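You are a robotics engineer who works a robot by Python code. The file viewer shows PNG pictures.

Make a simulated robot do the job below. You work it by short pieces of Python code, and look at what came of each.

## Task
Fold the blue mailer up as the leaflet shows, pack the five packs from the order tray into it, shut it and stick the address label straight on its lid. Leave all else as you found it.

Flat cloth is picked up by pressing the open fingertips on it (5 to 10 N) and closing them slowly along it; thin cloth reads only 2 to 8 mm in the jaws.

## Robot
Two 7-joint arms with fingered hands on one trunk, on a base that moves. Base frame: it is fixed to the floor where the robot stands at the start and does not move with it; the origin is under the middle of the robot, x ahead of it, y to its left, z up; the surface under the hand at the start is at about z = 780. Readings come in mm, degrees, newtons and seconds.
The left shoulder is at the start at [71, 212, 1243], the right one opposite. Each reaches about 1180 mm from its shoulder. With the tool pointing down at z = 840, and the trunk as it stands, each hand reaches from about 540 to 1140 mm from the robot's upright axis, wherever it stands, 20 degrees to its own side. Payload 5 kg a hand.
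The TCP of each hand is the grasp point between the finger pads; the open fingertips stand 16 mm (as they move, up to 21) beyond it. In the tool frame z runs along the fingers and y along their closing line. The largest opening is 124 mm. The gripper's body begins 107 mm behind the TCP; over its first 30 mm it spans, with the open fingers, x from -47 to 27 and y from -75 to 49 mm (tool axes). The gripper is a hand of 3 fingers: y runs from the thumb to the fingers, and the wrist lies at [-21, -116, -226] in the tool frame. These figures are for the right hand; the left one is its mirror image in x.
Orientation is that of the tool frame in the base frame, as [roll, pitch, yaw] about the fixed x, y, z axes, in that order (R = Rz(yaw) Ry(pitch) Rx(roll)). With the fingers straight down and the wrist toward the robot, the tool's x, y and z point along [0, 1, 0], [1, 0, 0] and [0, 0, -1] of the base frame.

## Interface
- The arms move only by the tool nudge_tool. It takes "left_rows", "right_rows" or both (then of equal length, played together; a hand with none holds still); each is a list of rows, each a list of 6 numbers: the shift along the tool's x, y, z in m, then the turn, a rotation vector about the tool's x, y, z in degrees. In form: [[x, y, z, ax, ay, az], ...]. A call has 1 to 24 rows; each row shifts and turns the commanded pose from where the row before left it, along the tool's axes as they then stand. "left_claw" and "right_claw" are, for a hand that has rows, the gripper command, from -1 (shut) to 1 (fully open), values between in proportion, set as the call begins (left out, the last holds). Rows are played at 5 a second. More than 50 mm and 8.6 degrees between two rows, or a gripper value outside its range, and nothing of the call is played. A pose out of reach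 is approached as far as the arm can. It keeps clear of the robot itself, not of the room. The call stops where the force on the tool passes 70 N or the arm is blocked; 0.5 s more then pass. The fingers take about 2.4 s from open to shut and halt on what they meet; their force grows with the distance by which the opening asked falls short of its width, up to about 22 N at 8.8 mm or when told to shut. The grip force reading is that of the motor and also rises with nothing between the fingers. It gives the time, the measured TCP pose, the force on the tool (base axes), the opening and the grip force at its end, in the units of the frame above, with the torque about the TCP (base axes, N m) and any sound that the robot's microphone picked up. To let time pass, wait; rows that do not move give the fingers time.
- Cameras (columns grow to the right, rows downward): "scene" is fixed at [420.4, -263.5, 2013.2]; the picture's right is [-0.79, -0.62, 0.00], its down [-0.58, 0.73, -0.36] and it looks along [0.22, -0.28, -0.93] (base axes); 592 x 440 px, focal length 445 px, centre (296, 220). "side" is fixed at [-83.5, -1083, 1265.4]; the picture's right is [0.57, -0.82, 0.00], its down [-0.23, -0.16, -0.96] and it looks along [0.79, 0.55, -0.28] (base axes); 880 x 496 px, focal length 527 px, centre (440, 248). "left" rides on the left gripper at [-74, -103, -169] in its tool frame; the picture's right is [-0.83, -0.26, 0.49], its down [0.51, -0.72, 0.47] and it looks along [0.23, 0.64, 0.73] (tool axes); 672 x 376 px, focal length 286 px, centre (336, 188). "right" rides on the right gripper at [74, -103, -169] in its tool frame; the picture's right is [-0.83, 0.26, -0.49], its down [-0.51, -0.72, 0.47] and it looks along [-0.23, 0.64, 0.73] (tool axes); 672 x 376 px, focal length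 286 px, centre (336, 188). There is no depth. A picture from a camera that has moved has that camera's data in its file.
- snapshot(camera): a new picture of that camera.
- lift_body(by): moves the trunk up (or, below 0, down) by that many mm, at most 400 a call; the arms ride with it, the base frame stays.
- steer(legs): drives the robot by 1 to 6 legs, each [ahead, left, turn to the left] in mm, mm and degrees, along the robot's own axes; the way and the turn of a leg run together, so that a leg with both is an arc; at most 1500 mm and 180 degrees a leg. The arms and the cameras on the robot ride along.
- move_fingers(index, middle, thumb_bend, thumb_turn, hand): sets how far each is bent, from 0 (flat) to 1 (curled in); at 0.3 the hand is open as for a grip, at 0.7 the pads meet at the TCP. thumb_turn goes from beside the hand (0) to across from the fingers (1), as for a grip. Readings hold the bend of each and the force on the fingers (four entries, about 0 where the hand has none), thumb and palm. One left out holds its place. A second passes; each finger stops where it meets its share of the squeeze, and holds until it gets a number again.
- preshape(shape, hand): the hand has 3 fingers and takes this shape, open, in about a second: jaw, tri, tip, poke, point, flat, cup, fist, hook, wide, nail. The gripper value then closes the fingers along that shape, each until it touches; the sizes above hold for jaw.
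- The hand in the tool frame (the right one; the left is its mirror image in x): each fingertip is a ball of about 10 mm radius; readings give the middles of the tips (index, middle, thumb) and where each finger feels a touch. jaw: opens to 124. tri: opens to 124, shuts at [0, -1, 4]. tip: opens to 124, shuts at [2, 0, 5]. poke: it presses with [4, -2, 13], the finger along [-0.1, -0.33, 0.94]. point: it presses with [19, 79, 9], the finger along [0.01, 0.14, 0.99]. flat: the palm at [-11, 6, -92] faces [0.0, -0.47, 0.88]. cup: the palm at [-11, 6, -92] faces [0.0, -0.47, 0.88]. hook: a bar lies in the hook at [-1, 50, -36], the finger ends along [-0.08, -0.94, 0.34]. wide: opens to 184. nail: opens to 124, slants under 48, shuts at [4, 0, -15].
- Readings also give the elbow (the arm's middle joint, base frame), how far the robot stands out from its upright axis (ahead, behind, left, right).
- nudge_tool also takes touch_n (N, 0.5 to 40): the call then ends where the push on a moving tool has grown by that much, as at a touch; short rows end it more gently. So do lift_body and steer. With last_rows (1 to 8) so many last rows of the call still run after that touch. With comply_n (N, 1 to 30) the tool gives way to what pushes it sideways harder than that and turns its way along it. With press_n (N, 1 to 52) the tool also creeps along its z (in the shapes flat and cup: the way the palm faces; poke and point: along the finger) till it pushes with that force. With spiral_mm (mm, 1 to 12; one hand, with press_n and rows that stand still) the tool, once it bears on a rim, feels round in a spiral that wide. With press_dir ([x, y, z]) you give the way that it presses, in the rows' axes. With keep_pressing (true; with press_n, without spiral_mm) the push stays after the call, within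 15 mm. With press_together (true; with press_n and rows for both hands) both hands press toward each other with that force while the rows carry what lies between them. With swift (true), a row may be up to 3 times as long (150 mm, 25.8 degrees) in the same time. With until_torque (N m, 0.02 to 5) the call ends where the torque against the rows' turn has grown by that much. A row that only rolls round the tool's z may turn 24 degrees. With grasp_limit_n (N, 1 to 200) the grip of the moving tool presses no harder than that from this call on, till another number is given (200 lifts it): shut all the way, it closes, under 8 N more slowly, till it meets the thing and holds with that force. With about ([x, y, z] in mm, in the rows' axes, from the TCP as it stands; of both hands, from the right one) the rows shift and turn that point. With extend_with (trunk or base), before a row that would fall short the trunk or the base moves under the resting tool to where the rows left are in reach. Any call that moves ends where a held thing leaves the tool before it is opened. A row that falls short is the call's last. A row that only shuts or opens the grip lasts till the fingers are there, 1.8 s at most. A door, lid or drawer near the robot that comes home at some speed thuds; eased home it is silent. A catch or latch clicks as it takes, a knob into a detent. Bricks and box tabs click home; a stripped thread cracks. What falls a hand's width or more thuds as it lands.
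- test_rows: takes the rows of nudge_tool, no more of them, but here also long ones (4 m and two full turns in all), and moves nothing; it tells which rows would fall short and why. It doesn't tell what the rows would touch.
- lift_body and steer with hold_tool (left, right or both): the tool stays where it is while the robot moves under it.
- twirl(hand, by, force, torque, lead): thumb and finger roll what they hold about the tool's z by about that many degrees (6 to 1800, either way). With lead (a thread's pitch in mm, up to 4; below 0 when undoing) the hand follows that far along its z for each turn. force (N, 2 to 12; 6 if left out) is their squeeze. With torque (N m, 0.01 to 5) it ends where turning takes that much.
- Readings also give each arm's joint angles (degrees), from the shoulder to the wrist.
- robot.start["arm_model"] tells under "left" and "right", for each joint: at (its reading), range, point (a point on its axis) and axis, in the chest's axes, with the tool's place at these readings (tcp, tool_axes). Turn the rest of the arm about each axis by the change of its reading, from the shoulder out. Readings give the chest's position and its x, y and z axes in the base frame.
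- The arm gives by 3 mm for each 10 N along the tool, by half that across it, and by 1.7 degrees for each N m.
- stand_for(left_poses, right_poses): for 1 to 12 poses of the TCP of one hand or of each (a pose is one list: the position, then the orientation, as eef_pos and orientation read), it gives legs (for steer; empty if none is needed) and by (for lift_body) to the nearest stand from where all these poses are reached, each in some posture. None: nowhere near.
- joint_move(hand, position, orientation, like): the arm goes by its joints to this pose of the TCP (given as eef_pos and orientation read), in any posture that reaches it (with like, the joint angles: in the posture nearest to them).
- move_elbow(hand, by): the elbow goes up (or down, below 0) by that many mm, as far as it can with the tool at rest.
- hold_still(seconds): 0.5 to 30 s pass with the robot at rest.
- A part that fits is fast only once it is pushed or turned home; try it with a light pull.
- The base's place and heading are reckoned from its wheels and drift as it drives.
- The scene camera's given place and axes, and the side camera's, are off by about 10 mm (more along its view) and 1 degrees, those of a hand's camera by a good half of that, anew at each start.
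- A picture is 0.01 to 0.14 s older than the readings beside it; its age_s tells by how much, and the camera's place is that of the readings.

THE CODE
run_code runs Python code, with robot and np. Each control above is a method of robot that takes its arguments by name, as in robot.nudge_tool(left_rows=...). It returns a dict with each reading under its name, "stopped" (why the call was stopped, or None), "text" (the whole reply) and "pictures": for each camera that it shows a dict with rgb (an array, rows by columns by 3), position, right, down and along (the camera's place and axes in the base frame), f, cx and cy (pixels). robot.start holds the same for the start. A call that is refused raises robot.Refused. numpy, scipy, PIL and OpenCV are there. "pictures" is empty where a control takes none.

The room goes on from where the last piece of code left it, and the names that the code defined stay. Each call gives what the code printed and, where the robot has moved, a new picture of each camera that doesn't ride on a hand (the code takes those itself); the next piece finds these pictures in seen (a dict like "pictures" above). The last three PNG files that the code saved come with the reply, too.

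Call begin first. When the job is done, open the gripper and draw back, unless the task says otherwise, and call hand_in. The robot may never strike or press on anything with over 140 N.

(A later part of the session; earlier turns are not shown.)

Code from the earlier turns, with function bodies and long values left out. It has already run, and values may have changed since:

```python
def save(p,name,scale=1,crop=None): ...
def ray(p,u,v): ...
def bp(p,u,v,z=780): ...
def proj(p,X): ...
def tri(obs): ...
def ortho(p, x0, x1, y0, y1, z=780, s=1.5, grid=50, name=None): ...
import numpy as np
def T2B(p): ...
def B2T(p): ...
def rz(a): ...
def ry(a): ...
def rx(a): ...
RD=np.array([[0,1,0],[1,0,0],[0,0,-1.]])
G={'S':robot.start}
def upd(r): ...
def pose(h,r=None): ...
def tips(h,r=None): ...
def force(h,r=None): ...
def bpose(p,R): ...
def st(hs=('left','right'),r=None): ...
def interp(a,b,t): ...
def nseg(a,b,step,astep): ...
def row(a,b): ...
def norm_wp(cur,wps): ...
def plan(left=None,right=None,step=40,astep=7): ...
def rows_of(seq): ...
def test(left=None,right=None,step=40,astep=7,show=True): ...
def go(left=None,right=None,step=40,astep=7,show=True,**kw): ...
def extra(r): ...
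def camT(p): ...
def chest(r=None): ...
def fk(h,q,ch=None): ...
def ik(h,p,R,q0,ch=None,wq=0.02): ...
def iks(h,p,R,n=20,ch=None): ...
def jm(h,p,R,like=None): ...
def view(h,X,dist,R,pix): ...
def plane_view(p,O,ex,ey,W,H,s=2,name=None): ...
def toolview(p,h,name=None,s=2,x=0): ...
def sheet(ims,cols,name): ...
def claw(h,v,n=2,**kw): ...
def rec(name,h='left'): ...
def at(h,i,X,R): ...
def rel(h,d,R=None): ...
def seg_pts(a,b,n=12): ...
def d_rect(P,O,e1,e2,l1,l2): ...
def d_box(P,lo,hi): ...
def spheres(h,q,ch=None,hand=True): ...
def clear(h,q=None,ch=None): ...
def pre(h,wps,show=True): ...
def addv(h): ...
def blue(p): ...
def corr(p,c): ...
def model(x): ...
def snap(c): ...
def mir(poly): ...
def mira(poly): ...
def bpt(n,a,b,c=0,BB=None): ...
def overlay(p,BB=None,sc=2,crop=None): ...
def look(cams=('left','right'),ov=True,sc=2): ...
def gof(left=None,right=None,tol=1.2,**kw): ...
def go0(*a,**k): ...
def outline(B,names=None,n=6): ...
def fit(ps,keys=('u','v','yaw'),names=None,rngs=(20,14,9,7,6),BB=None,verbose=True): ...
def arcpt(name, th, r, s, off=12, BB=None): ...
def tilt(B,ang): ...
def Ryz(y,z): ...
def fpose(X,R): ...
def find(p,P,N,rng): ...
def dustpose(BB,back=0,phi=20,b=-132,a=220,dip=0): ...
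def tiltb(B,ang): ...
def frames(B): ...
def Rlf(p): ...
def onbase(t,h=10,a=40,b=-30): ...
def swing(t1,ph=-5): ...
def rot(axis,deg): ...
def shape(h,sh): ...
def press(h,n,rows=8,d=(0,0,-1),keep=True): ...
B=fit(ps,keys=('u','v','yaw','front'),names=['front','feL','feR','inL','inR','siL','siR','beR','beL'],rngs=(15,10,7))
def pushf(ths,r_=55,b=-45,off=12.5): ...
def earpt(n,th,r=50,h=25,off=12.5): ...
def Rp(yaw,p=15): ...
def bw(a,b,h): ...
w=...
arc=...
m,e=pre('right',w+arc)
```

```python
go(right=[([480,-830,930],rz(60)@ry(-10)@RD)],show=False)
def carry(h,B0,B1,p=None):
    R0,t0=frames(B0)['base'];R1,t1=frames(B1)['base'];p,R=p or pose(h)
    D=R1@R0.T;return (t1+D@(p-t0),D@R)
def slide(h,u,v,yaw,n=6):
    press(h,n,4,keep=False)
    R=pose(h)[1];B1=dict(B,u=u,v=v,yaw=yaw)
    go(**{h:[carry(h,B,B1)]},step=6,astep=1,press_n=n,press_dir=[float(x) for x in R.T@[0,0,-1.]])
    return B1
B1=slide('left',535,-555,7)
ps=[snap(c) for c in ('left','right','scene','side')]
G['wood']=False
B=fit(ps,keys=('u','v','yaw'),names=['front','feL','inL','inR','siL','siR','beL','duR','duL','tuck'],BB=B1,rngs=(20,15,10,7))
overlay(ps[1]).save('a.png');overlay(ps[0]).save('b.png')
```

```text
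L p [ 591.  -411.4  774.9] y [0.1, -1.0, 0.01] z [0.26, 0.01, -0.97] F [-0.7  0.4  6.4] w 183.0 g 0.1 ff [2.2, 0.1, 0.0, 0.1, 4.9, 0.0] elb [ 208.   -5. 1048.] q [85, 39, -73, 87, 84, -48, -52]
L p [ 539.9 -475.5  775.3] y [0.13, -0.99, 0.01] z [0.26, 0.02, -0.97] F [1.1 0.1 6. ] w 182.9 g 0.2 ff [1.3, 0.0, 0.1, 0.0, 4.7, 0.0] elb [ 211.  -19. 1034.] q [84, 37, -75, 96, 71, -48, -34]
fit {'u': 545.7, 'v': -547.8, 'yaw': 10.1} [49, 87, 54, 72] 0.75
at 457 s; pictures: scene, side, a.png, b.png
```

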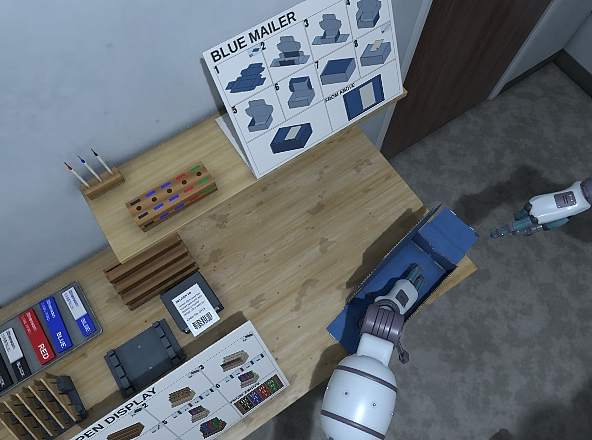

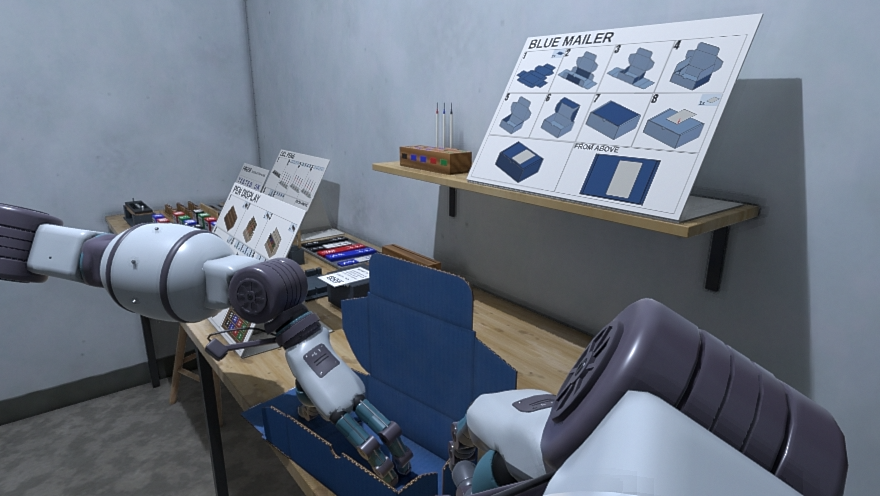

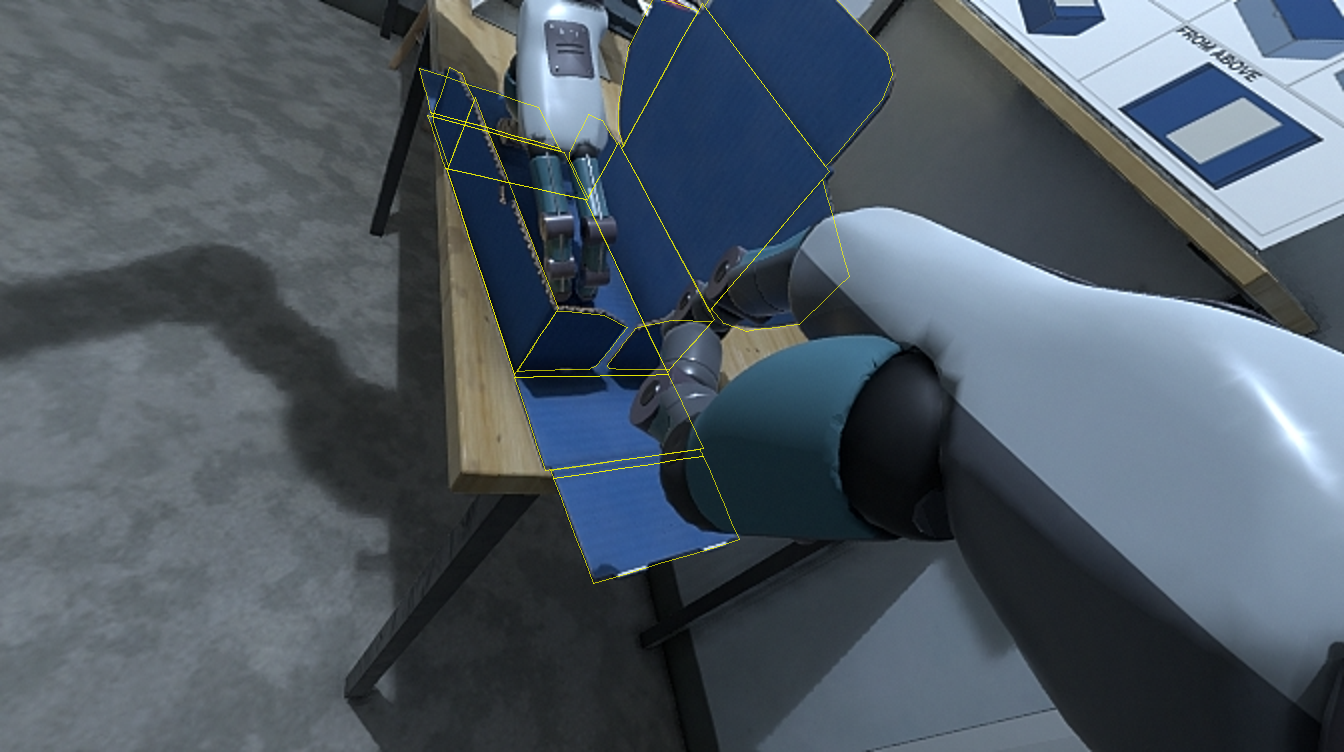

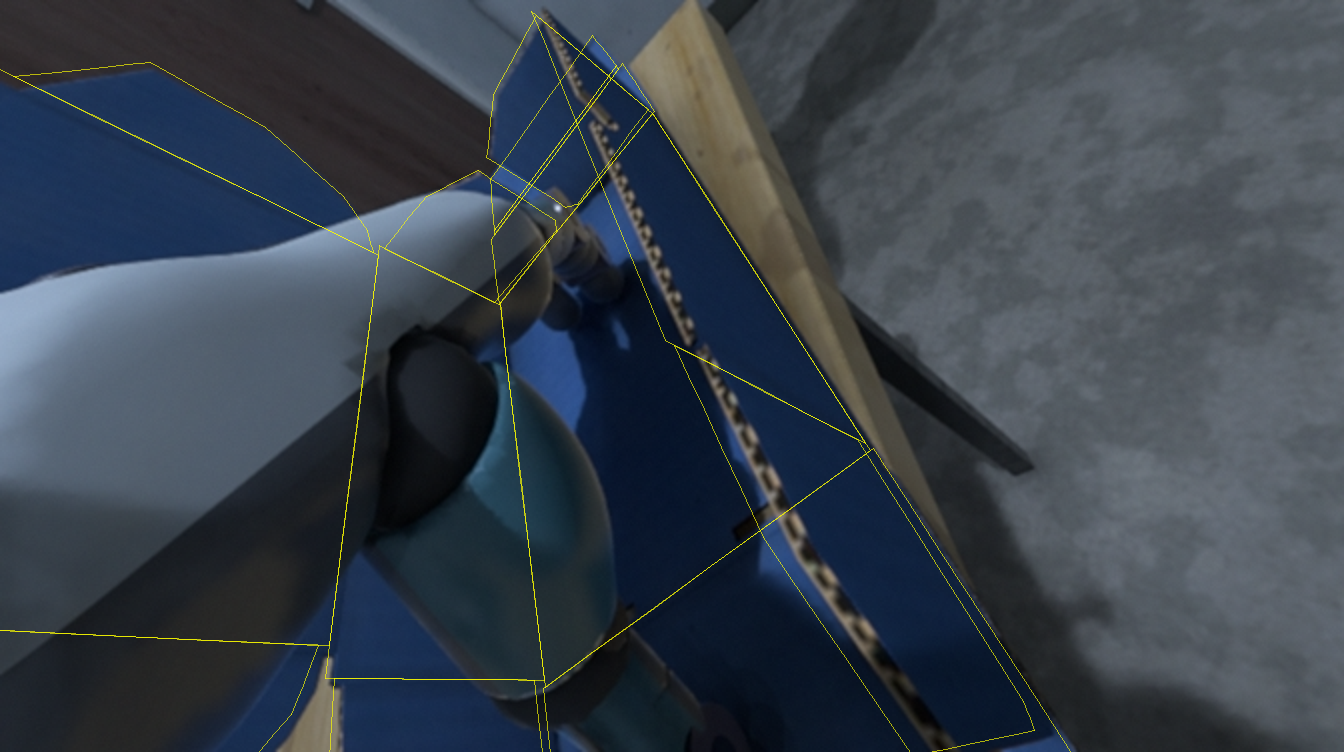

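```python
B1=slide('left',524,-586,8.5)
go(left=[rel('left',[0,0,30])],step=10,show=False)
ev=rz(B['yaw'])@[0,1,0];eu=rz(B['yaw'])@[1,0,0]
go(left=[rel('left',[0,0,90]),rel('left',[-60,150,130],rz(-50)@ry(-10)@RD)],step=25)
ps=[snap(c) for c in ('left','right','scene','side')]
B=fit(ps,keys=('u','v','yaw'),names=['inL','inR','siL','siR','beL','duR','duL','tuck'],BB=B1,rngs=(20,15,10,7))
overlay(ps[1]).save('a.png');overlay(ps[0]).save('b.png');overlay(ps[2],None,4,(320,190,510,370)).save('c.png')
```

```text
L p [ 539.9 -475.5  775.3] y [0.13, -0.99, 0.01] z [0.26, 0.02, -0.97] F [2.  0.4 6.6] w 183.0 g 0.1 ff [1.5, 0.0, 0.0, 0.2, 4.4, 0.1] elb [ 211.  -19. 1034.] q [84, 37, -75, 96, 71, -48, -34]
  off target left 3.5 0.4
L p [ 520.3 -511.9  772.2] y [0.11, -0.99, 0.02] z [0.26, 0.01, -0.97] F [0.3 2.8 5.1] w 183.2 g 0.0 ff [1.6, 0.0, 0.0, 0.0, 4.1, 0.1] elb [ 215.  -37. 1020.] q [83, 35, -75, 98, 68, -48, -31]
  off target left 3.0 0.1
L p [ 458.5 -363.7  931.5] y [0.63, -0.75, 0.18] z [0.12, -0.14, -0.98] F [-0.7  0.4 -0.3] w 183.7 g 0.1 ff [0.0, 0.1, 0.1, 0.0, 0.0, 0.0] elb [  99.  111. 1093.] q [80, 59, -61, 120, 67, -49, 8]
fit {'u': 531.9, 'v': -581.9, 'yaw': 10.2} [82, 74, 51, 67] 0.62
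at 464 s; pictures: scene, side, a.png, b.png, c.png
```

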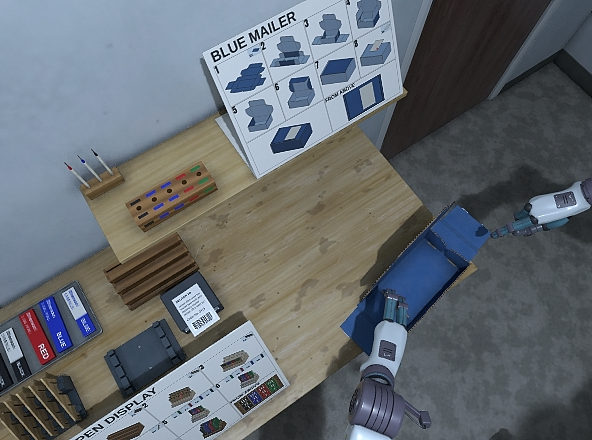

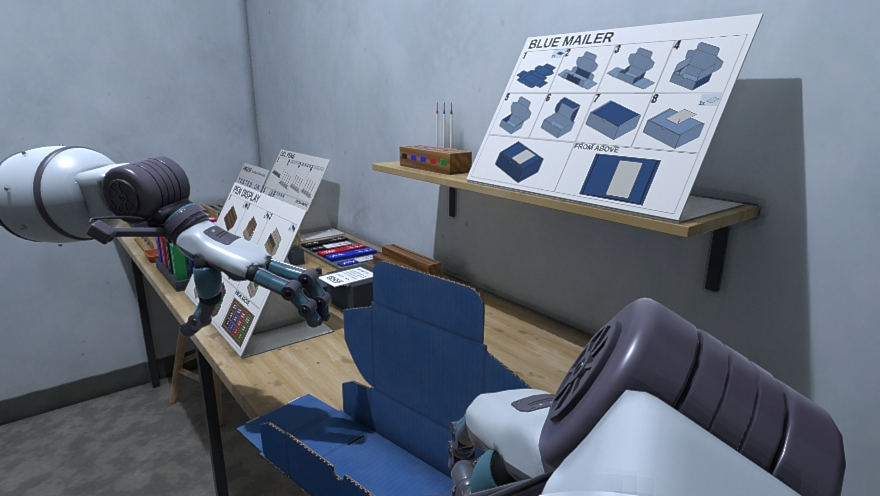

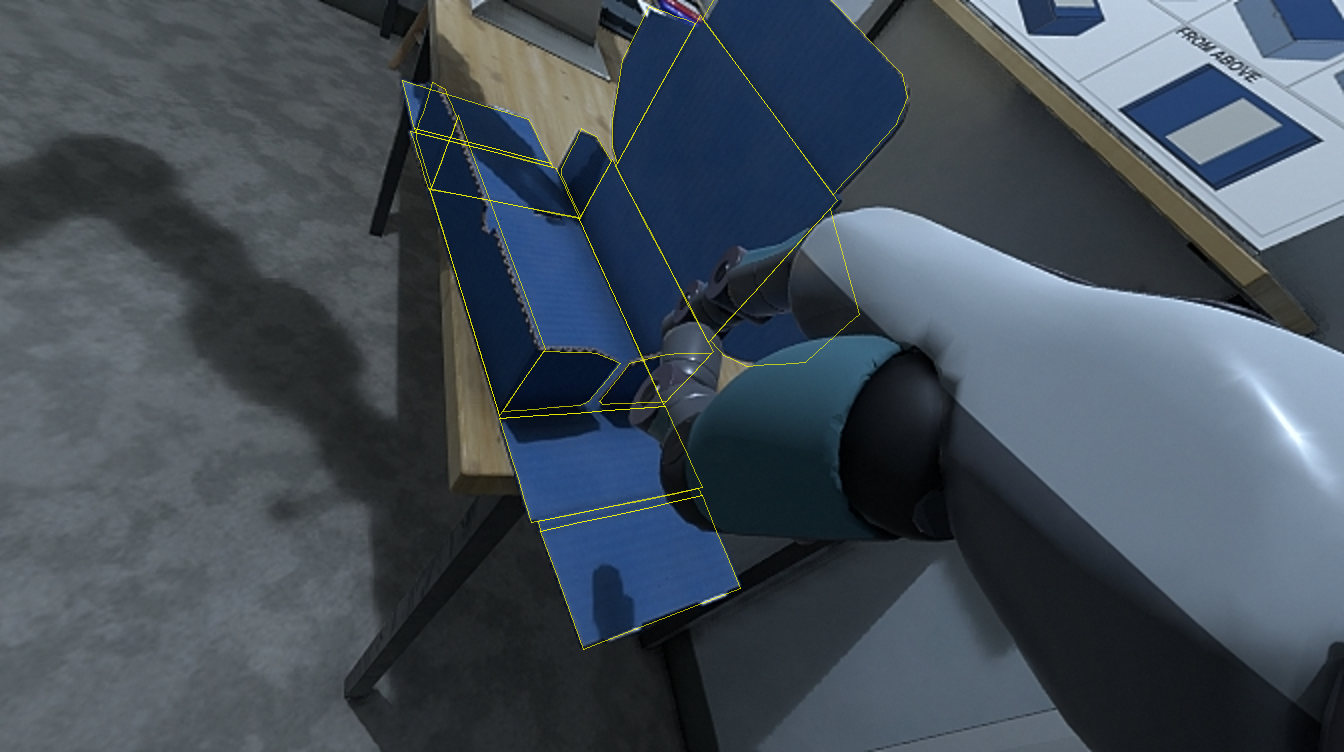

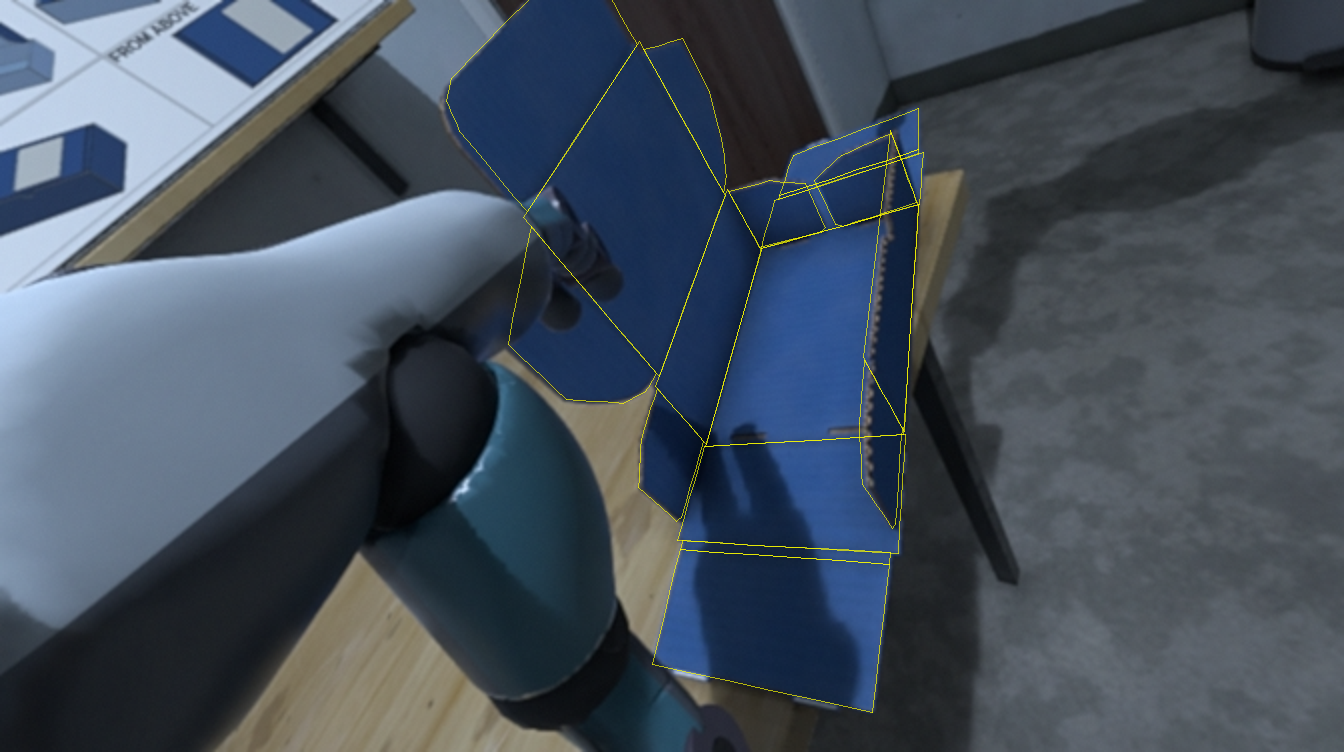

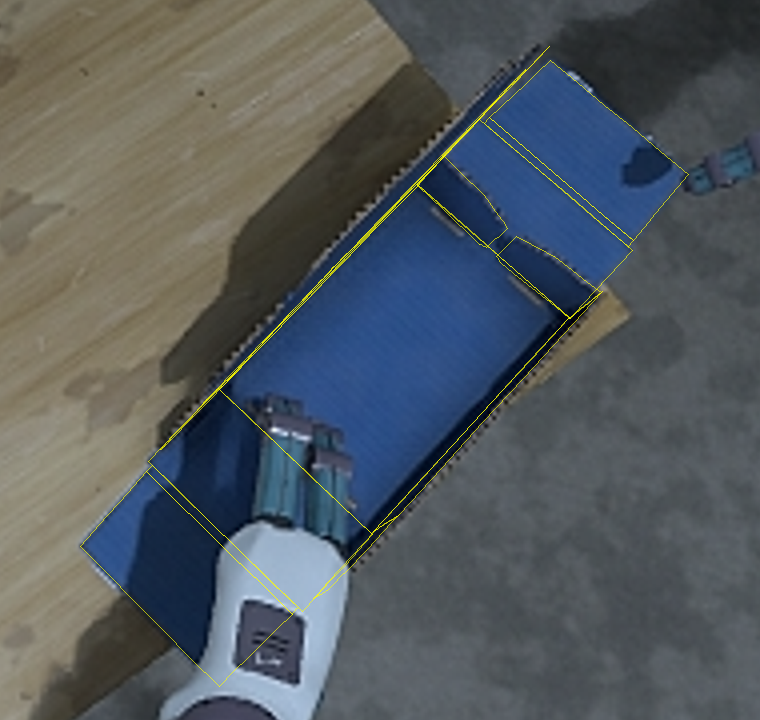

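```python
B['front']=90
ev=rz(B['yaw'])@[0,1,0];eu=rz(B['yaw'])@[1,0,0]
shape('left','point');shape('right','jaw');claw('right',0.5,5)
Rr=rz(B['yaw'])@ry(-13)@rz(90)@ry(-1)@RD
tr=np.array(G['S']['right_fingertips']);print(tr)
c=bw(8,-15,10)-Rr@((tr[0]+tr[2])/2)
w=[([470,-750,960],rz(75)@ry(-5)@RD),(c+[-35,-10,130],Rr),(c+[-10,0,50],Rr),(c+[0,0,8],Rr)];m,e=pre('right',w);assert e<2
gof(right=w,step=25,show=False);press('right',12,10);print(tips('right'))
X=earpt('beL',0,55,25,20)
wl=[at('left',0,bw(20,230,90),Rp(-70)),at('left',0,X+ev*40+[8,0,15],Rp(-74)),at('left',0,X,Rp(-74))]
arcl=[at('left',0,earpt('beL',t,r_),Rp(-y)) for t,r_,y in ((0,55,74),(15,54,72),(30,52,70),(45,50,66),(60,50,62),(75,50,60),(90,50,60),(108,50,60),(125,50,60))]
pre('left',wl+arcl);test(left=wl+arcl);
```

```text
[[  7.2  55.7   4.8]
 [-16.7  55.8   4.9]
 [  0.5 -58.    2.6]]
pre right {'pen': 435, 'shelf': 286, 'leaf': 300, 'table': 97} ikerr 0.0 q [ 74.  38. -53.  90.  86. -69. -69.]
R p [ 545.6 -593.1  799.7] y [-0.18, 0.98, 0.02] z [0.21, 0.06, -0.97] F [-0.4 -1.  11.6] w 91.6 g 1.0 ff [6.5, 0.0, 0.1, 0.0, 4.7, 0.0] elb [ 179. -968.  990.] q [74, 37, -52, 89, 86, -69, -69]
[[ 529.8 -539.3  794.5]
 [ 552.1 -535.9  800.1]
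 [ 557.2 -648.4  795.9]]
pre left {'pen': 20, 'shelf': 311, 'leaf': 349, 'table': 76} ikerr 0.0 q [ 67.  46. -59. 107.  56. -39.   2.]
every row is in reach
left fingertips at the last pose, as now bent (base frame): [[371.0, -629.0, 804.0], [360.0, -522.0, 848.0], [348.0, -586.0, 825.0]]
at 478 s; pictures: scene, side
```

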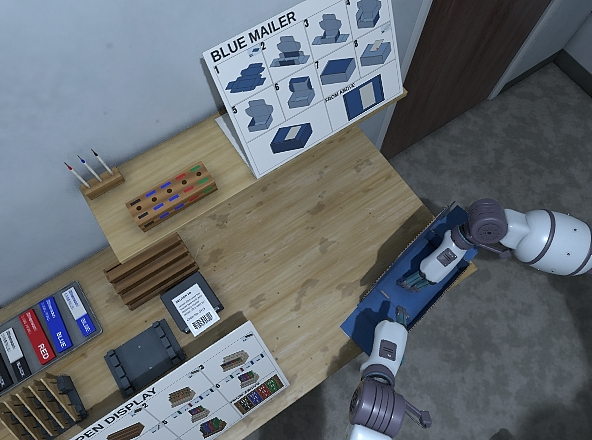

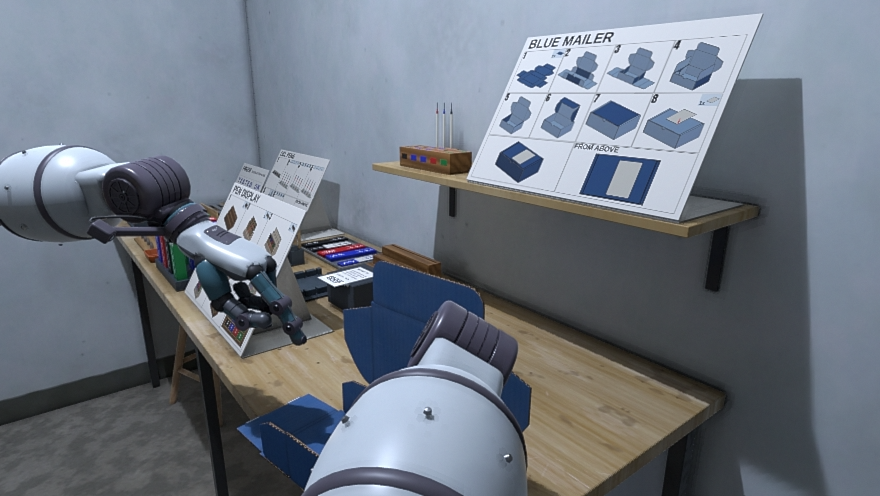

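```python
X=earpt('beL',0,56,25,22)
wl=[at('left',0,bw(20,205,90),Rp(-60,5)),at('left',0,X+ev*28+[5,0,15],Rp(-66,3)),at('left',0,X,Rp(-68,3))]
arcl=[at('left',0,earpt('beL',t,r_),Rp(-y,p)) for t,r_,y,p in ((0,56,68,3),(15,54,68,3),(30,52,66,5),(45,50,64,8),(60,50,60,12),(75,50,60,15),(90,50,60,15),(108,50,60,15),(125,50,60,15))]
m,e=pre('left',wl+arcl);assert m['pen']>45
gof(left=wl[:1],step=20,show=False);print(clear('left'))
gof(left=wl[1:],step=15,show=False);print(clear('left'))
go(left=arcl[:5],step=5,astep=3)
B['beL']=60
look(('left',))
```

```text
pre left {'pen': 66, 'shelf': 306, 'leaf': 331, 'table': 76} ikerr 0.0 q [ 69.  47. -62. 107.  55. -37.   3.]
{'pen': 162, 'shelf': 388, 'leaf': 404, 'table': 159}
{'pen': 68, 'shelf': 307, 'leaf': 331, 'table': 96}
L p [ 503.1 -369.   789.6] y [0.64, -0.74, 0.21] z [0.13, -0.17, -0.98] F [ 0.7  1.5 -0.9] w 0.1 g 0.1 ff [1.0, 0.1, 0.0, 0.0, 0.0, 0.1] elb [ 105.   76. 1029.] q [72, 52, -64, 107, 63, -37, -1]
at 488 s; pictures: scene, side, left.png
```

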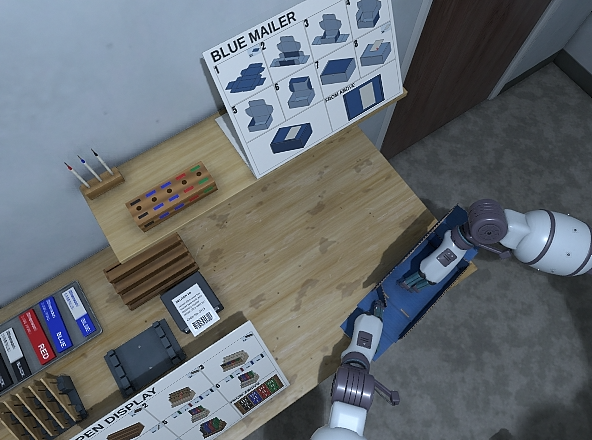

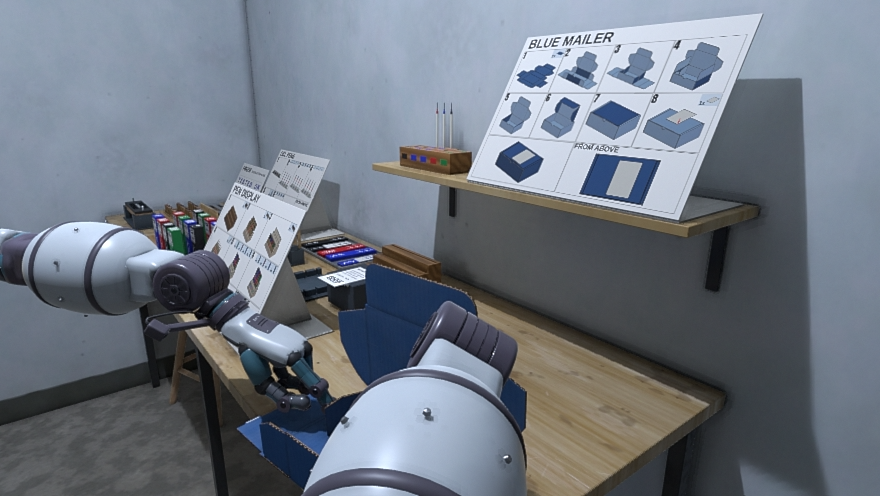

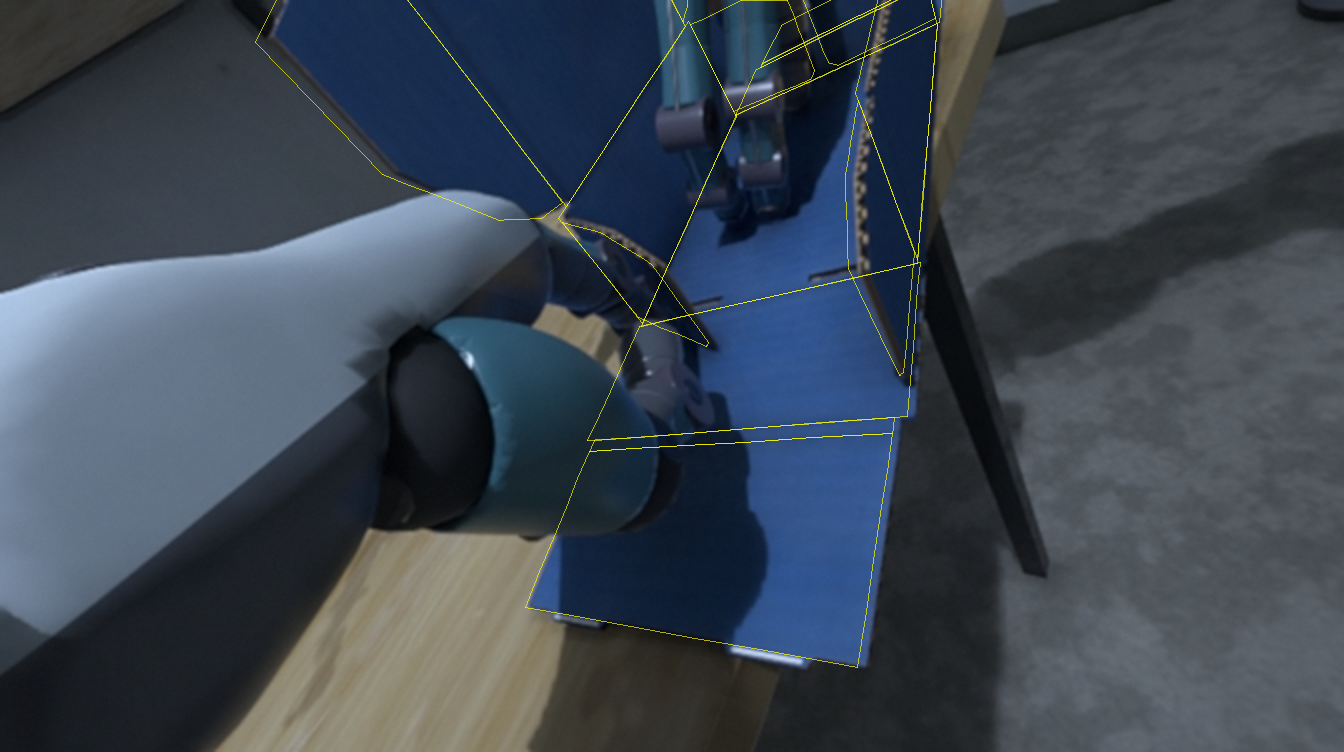

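```python
go(left=arcl[5:],step=5,astep=3)
upd(robot.hold_still(seconds=3))
go(left=[at('left',0,earpt('beL',t,50,25,14),Rp(-60)) for t in (108,90,70)],step=6,show=False)
B['beL']=92;overlay(snap('left')).save('a.png')
w=[at('left',0,bw(15,205,35),Rp(-60,10)),at('left',0,bw(-95,205,35),Rp(-60)),at('left',0,earpt('feL',0,50,25,20),Rp(-60))]
arc=[at('left',0,earpt('feL',t),Rp(-y)) for t,y in ((0,60),(15,60),(30,60),(45,62),(60,64),(75,66),(90,68),(108,70),(125,70))]
m,e=pre('left',w+arc)
assert e<2 and m['pen']>45
gof(left=w,step=20,show=False)
go(left=arc,step=5,astep=3)
upd(robot.hold_still(seconds=3))
go(left=[at('left',0,earpt('feL',t,50,25,14),Rp(-70)) for t in (108,90,70)],step=6,show=False)
go(left=[at('left',0,bw(-20,205,80),Rp(-70,5))],show=False)
B['feL']=92;overlay(snap('left')).save('b.png');overlay(snap('scene'),None,4,(320,190,510,370)).save('c.png')
```

```text
L p [ 502.7 -421.4  785. ] y [0.62, -0.74, 0.26] z [0.17, -0.2, -0.96] F [-0.4  1.1  1.2] w 0.1 g 0.0 ff [1.5, 0.0, 0.0, 0.0, 0.0, 0.0] elb [ 118.   52. 1007.] q [70, 48, -64, 107, 55, -36, 4]
pre left {'pen': 134, 'shelf': 410, 'leaf': 429, 'table': 79} ikerr 0.0 q [ 72.  49. -66. 108.  70. -35. -12.]
L p [ 474.5 -425.6  789.1] y [0.49, -0.83, 0.26] z [0.13, -0.22, -0.97] F [-0.2  0.4  0.6] w 118.9 g 0.0 ff [1.0, 0.0, 0.0, 0.1, 0.1, 0.0] elb [ 122.   67. 1028.] q [74, 50, -68, 108, 69, -34, -11]
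at 513 s; pictures: scene, side, a.png, b.png, c.png
```

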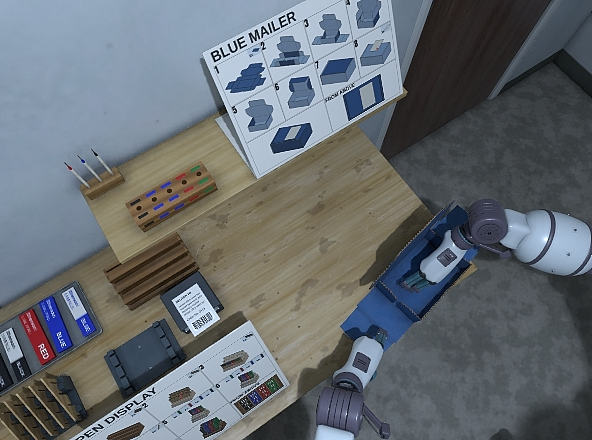

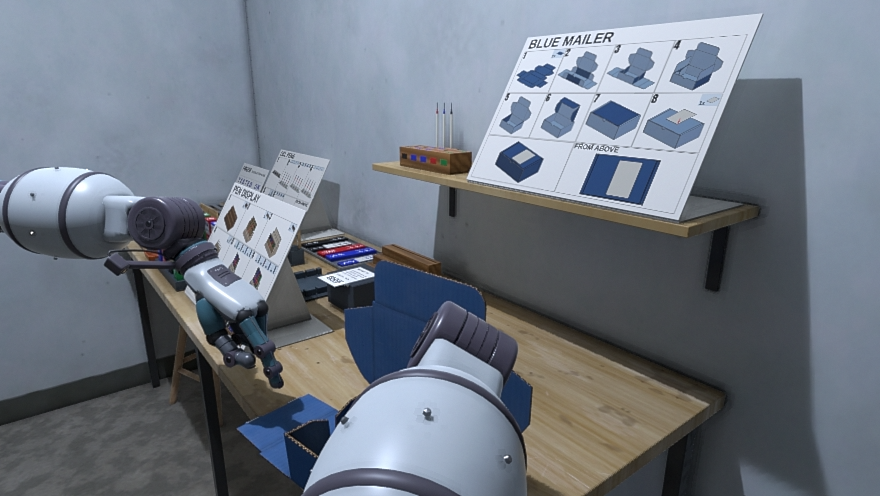

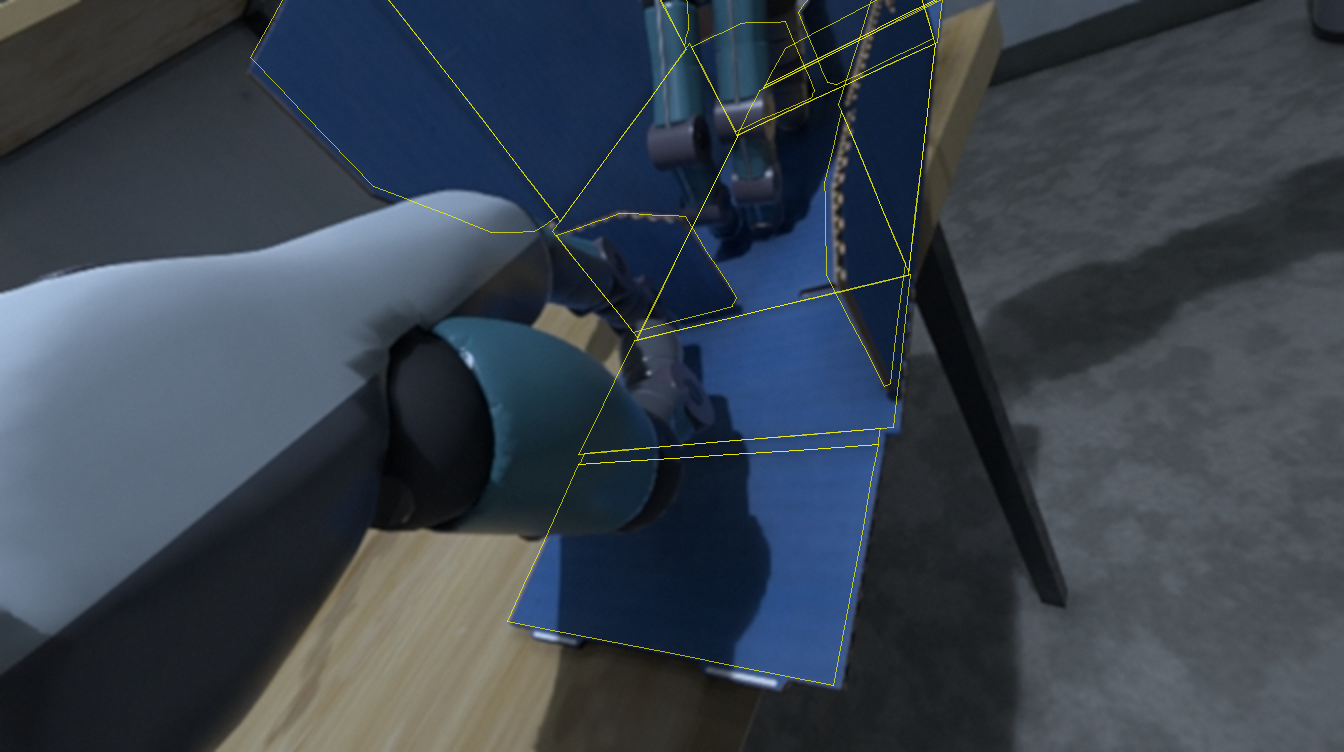

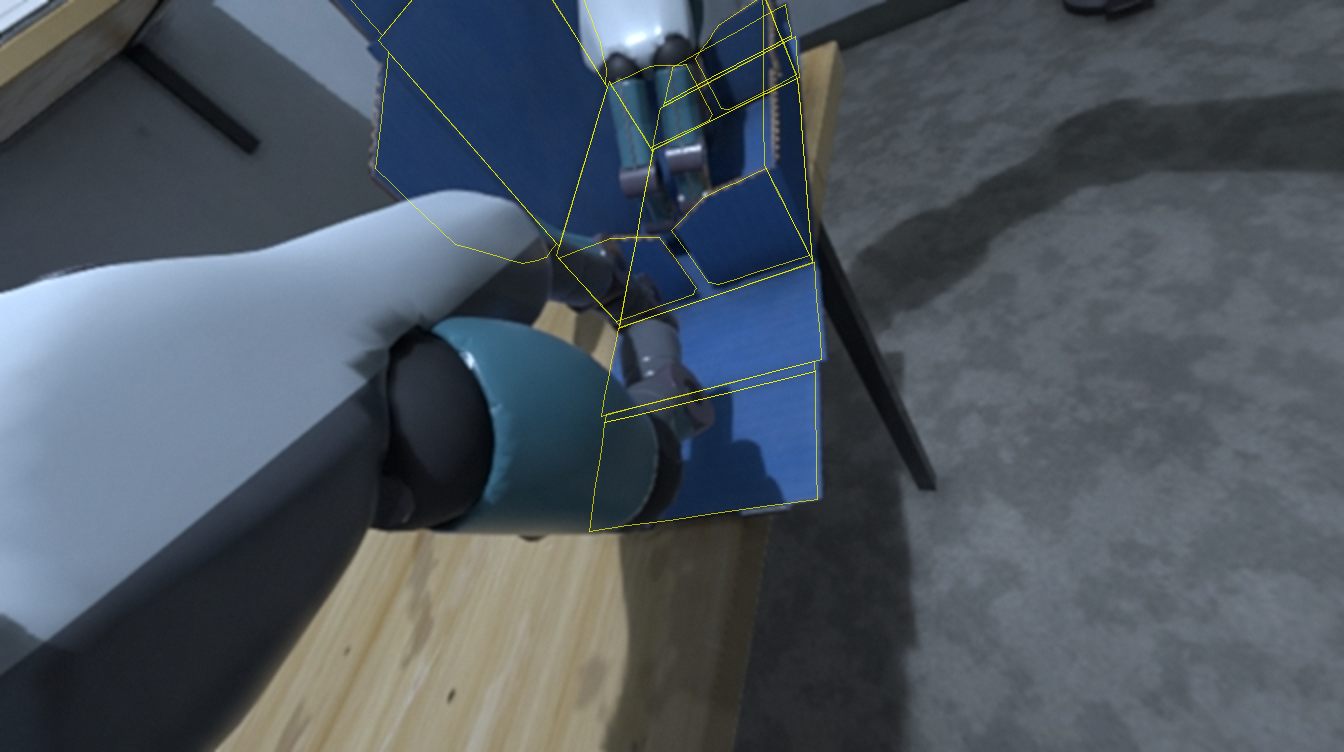

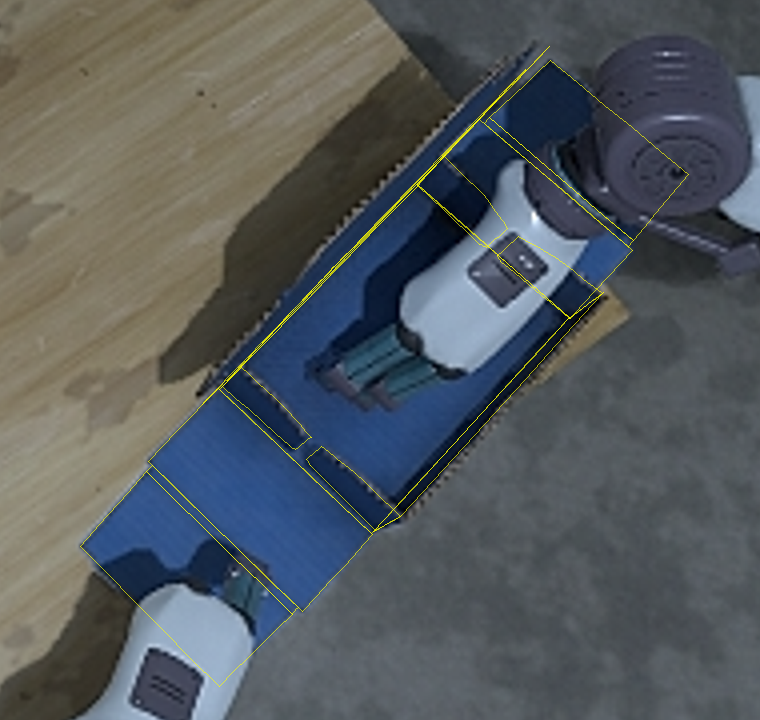

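```python
go(right=[rel('right',[0,0,18])],step=9,show=False)
claw('right',-0.35,7)
tr=np.array(G['S']['right_fingertips'])
c=bw(10,-36,10)-Rr@((tr[0]+tr[2])/2)
gof(right=[(c+[0,0,14],Rr),(c+[0,0,7],Rr)],show=False);press('right',13,10);print(tips('right'))
ps=[snap(c) for c in ('left','right','scene','side')]
B=fit(ps,keys=('u','v','yaw'),names=['inL','inR','siL','siR'],rngs=(10,7))
B=fit(ps,keys=('back',),names=['duL','duR','tuck'],rngs=(10,7),BB=dict(B,lid=0))
X0=arcpt('siL',0,60,-57,26);print(X0)
Rl=Rp(-10,45)
w=[at('left',0,bw(-140,190,80),Rp(-30,30)),at('left',0,X0-eu*50,Rl),at('left',0,X0,Rl)]
arc=[at('left',0,arcpt('siL',t,60,a),Rl) for t,a in ((0,-57),(10,-57),(22,-57),(35,-52),(50,-48),(65,-48),(80,-48),(90,-48))]
pre('left',w+arc);test(left=w+arc);
```

```text
off target right 6.8 0.1
R p [ 551.8 -613.6  801.7] y [-0.18, 0.98, 0.02] z [0.22, 0.06, -0.97] F [-0.4 -2.  14.6] w 37.5 g 0.0 ff [9.4, 0.1, 0.0, 0.0, 4.4, 0.1] elb [ 175. -974.  990.] q [73, 38, -51, 88, 87, -70, -72]
[[ 539.2 -586.   795.1]
 [ 561.5 -581.1  800.4]
 [ 557.5 -643.1  797. ]]
fit {'u': 530.4, 'v': -580.4, 'yaw': 10.1} [23, 16, 40, 37] 0.45
fit {'back': 89.4} [3, 5, 0, 22] 0.75
[ 444.8 -425.6  756. ]
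pre left {'pen': 200, 'shelf': 451, 'leaf': 467, 'table': 107} ikerr 3.0 q [ 24.  24. -42. 123. -53. -53.  67.]
every row is in reach
left fingertips at the last pose, as now bent (base frame): [[304.0, -586.0, 842.0], [209.0, -524.0, 829.0], [254.0, -576.0, 835.0]]
at 520 s; pictures: scene, side
```

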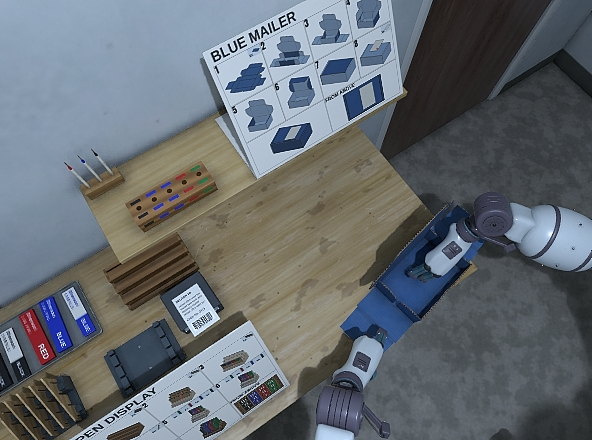

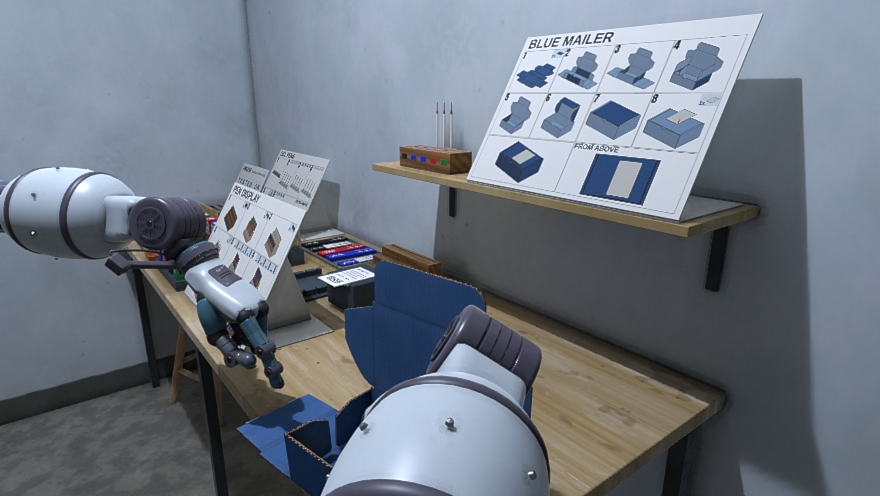

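```python
gof(left=w[:2],step=30);print(tips('left'))
go(left=w[2:],step=8,touch_n=4,show=False)
go(left=arc[:5],step=5,astep=3)
B['siL']=50
look(('left','side'))
```

```text
L p [ 343.9 -415.9  700.4] y [0.71, 0.0, 0.7] z [0.7, -0.0, -0.71] F [-0.8  0.3 -0.7] w 118.9 g 0.0 ff [0.0, 0.0, 0.1, 0.1, 0.1, 0.0] elb [-166.  -47.  828.] q [19, 32, -48, 118, -66, -54, 86]
[[ 398.3 -434.4  755.1]
 [ 287.8 -403.4  743. ]
 [ 348.5 -438.9  749.5]]
  off target left 3.1 0.2
L p [ 400.8 -415.2  763.4] y [0.71, 0.0, 0.71] z [0.71, -0.0, -0.71] F [-0.4 -0.5 -1.3] w 0.0 g 0.0 ff [1.4, 0.0, 0.0, 0.0, 0.1, 0.1] elb [-114.  -48.  827.] q [26, 32, -46, 122, -54, -55, 76]
at 530 s; pictures: scene, side, left.png, side.png
```

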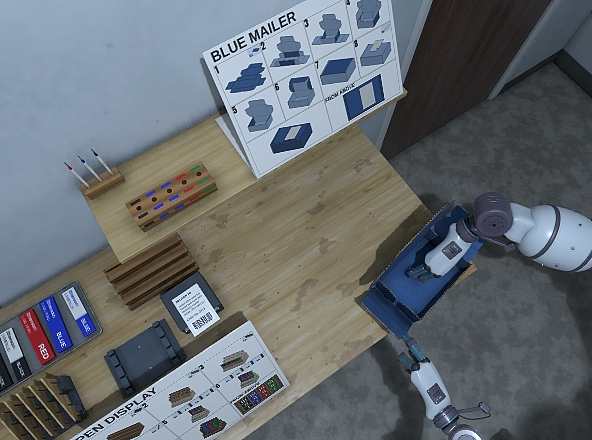

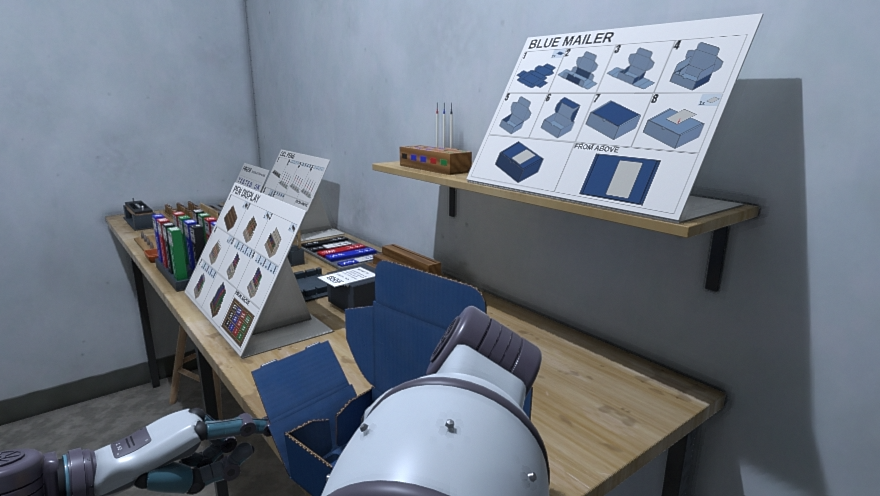

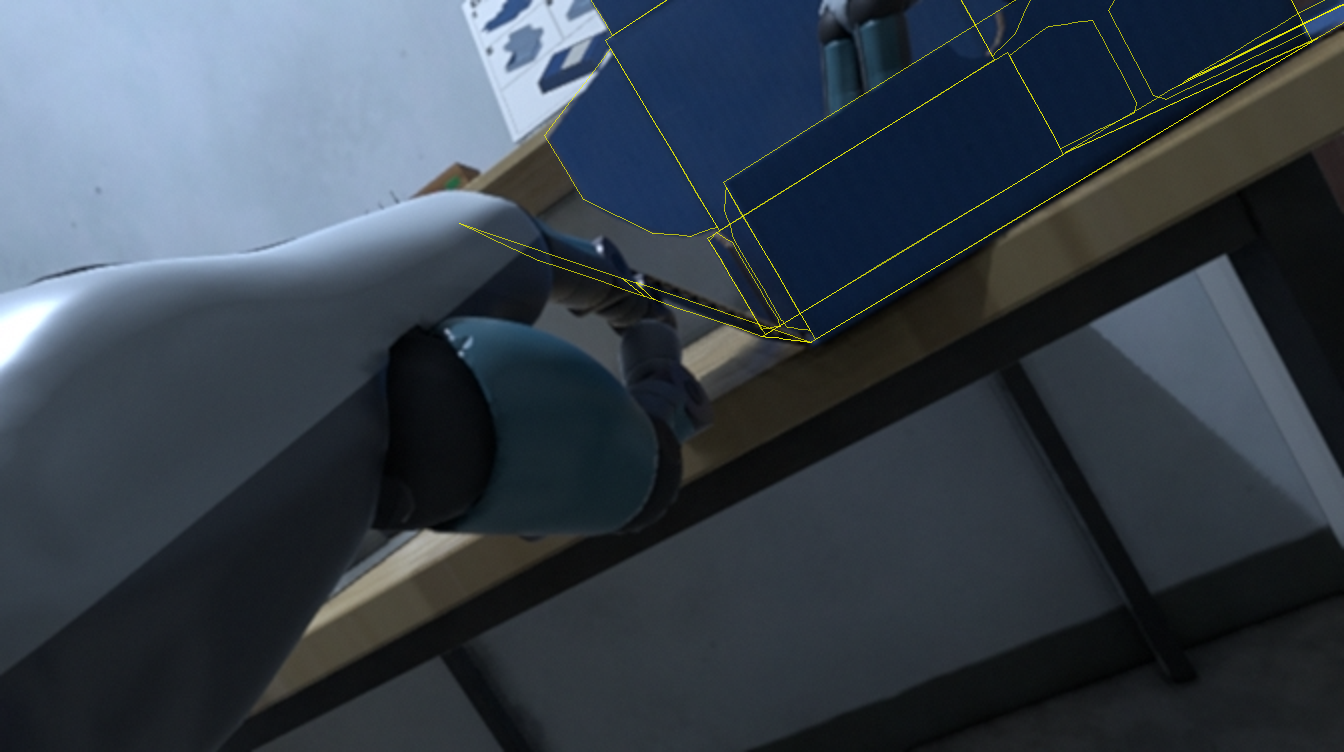

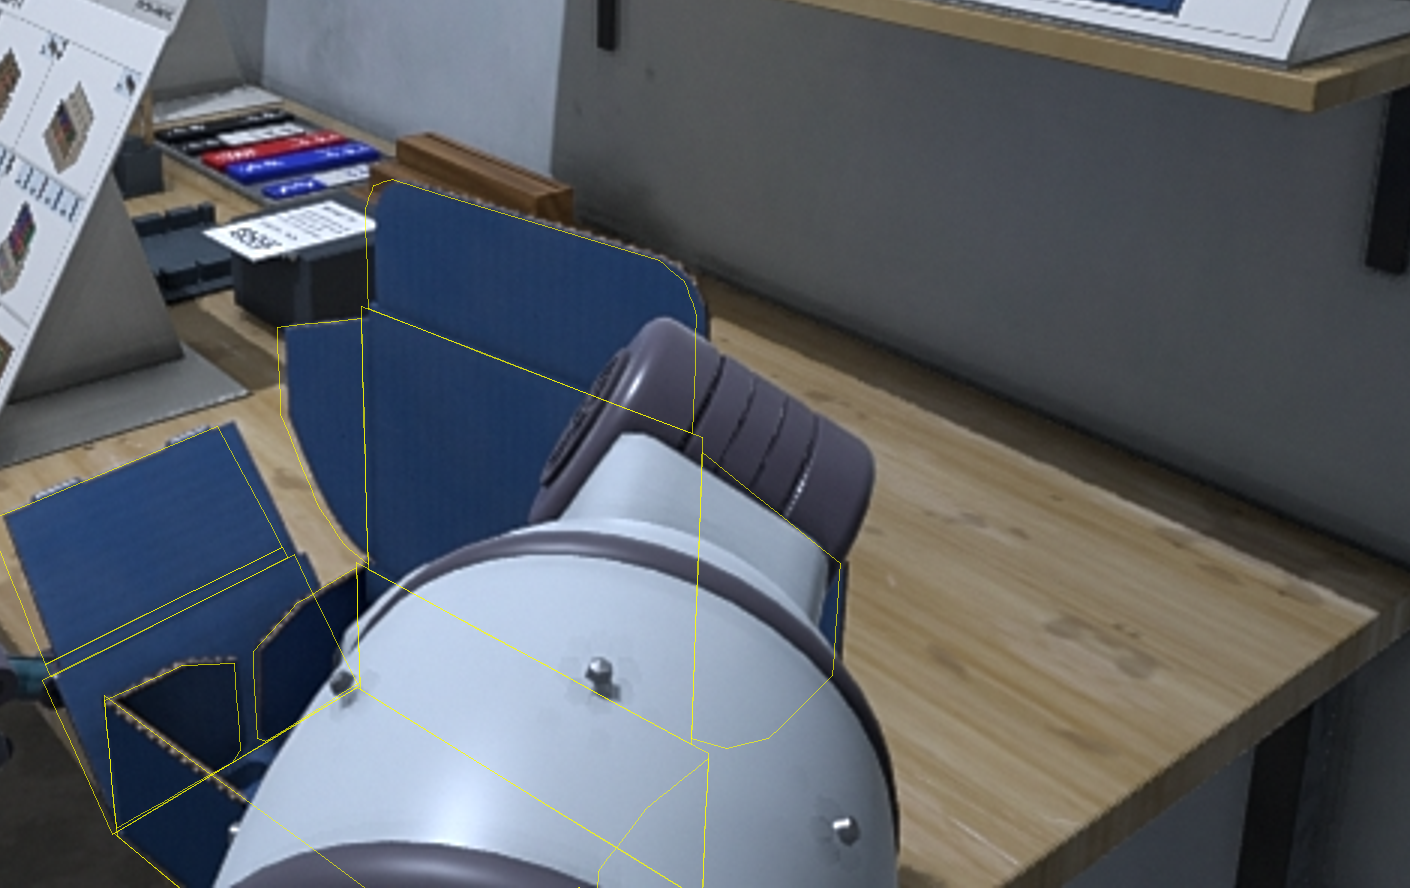

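```python
for t in (65,78,86):
    go(left=[at('left',0,arcpt('siL',t,60,-48),Rl)],step=4,show=False);r=upd(robot.hold_still(seconds=0.5));print(t,force('left'),r['left_finger forces'][:2])
B['siL']=88
look(('left','side','right'))
```

```text
65 [-0.4  0.6 -2.2] [1.4, 0.0]
78 [ 0.5  0.9 -0.1] [1.0, 0.0]
86 [-1.3  1.7 -1.4] [1.2, 0.0]
at 535 s; pictures: scene, side, left.png, side.png, right.png
```

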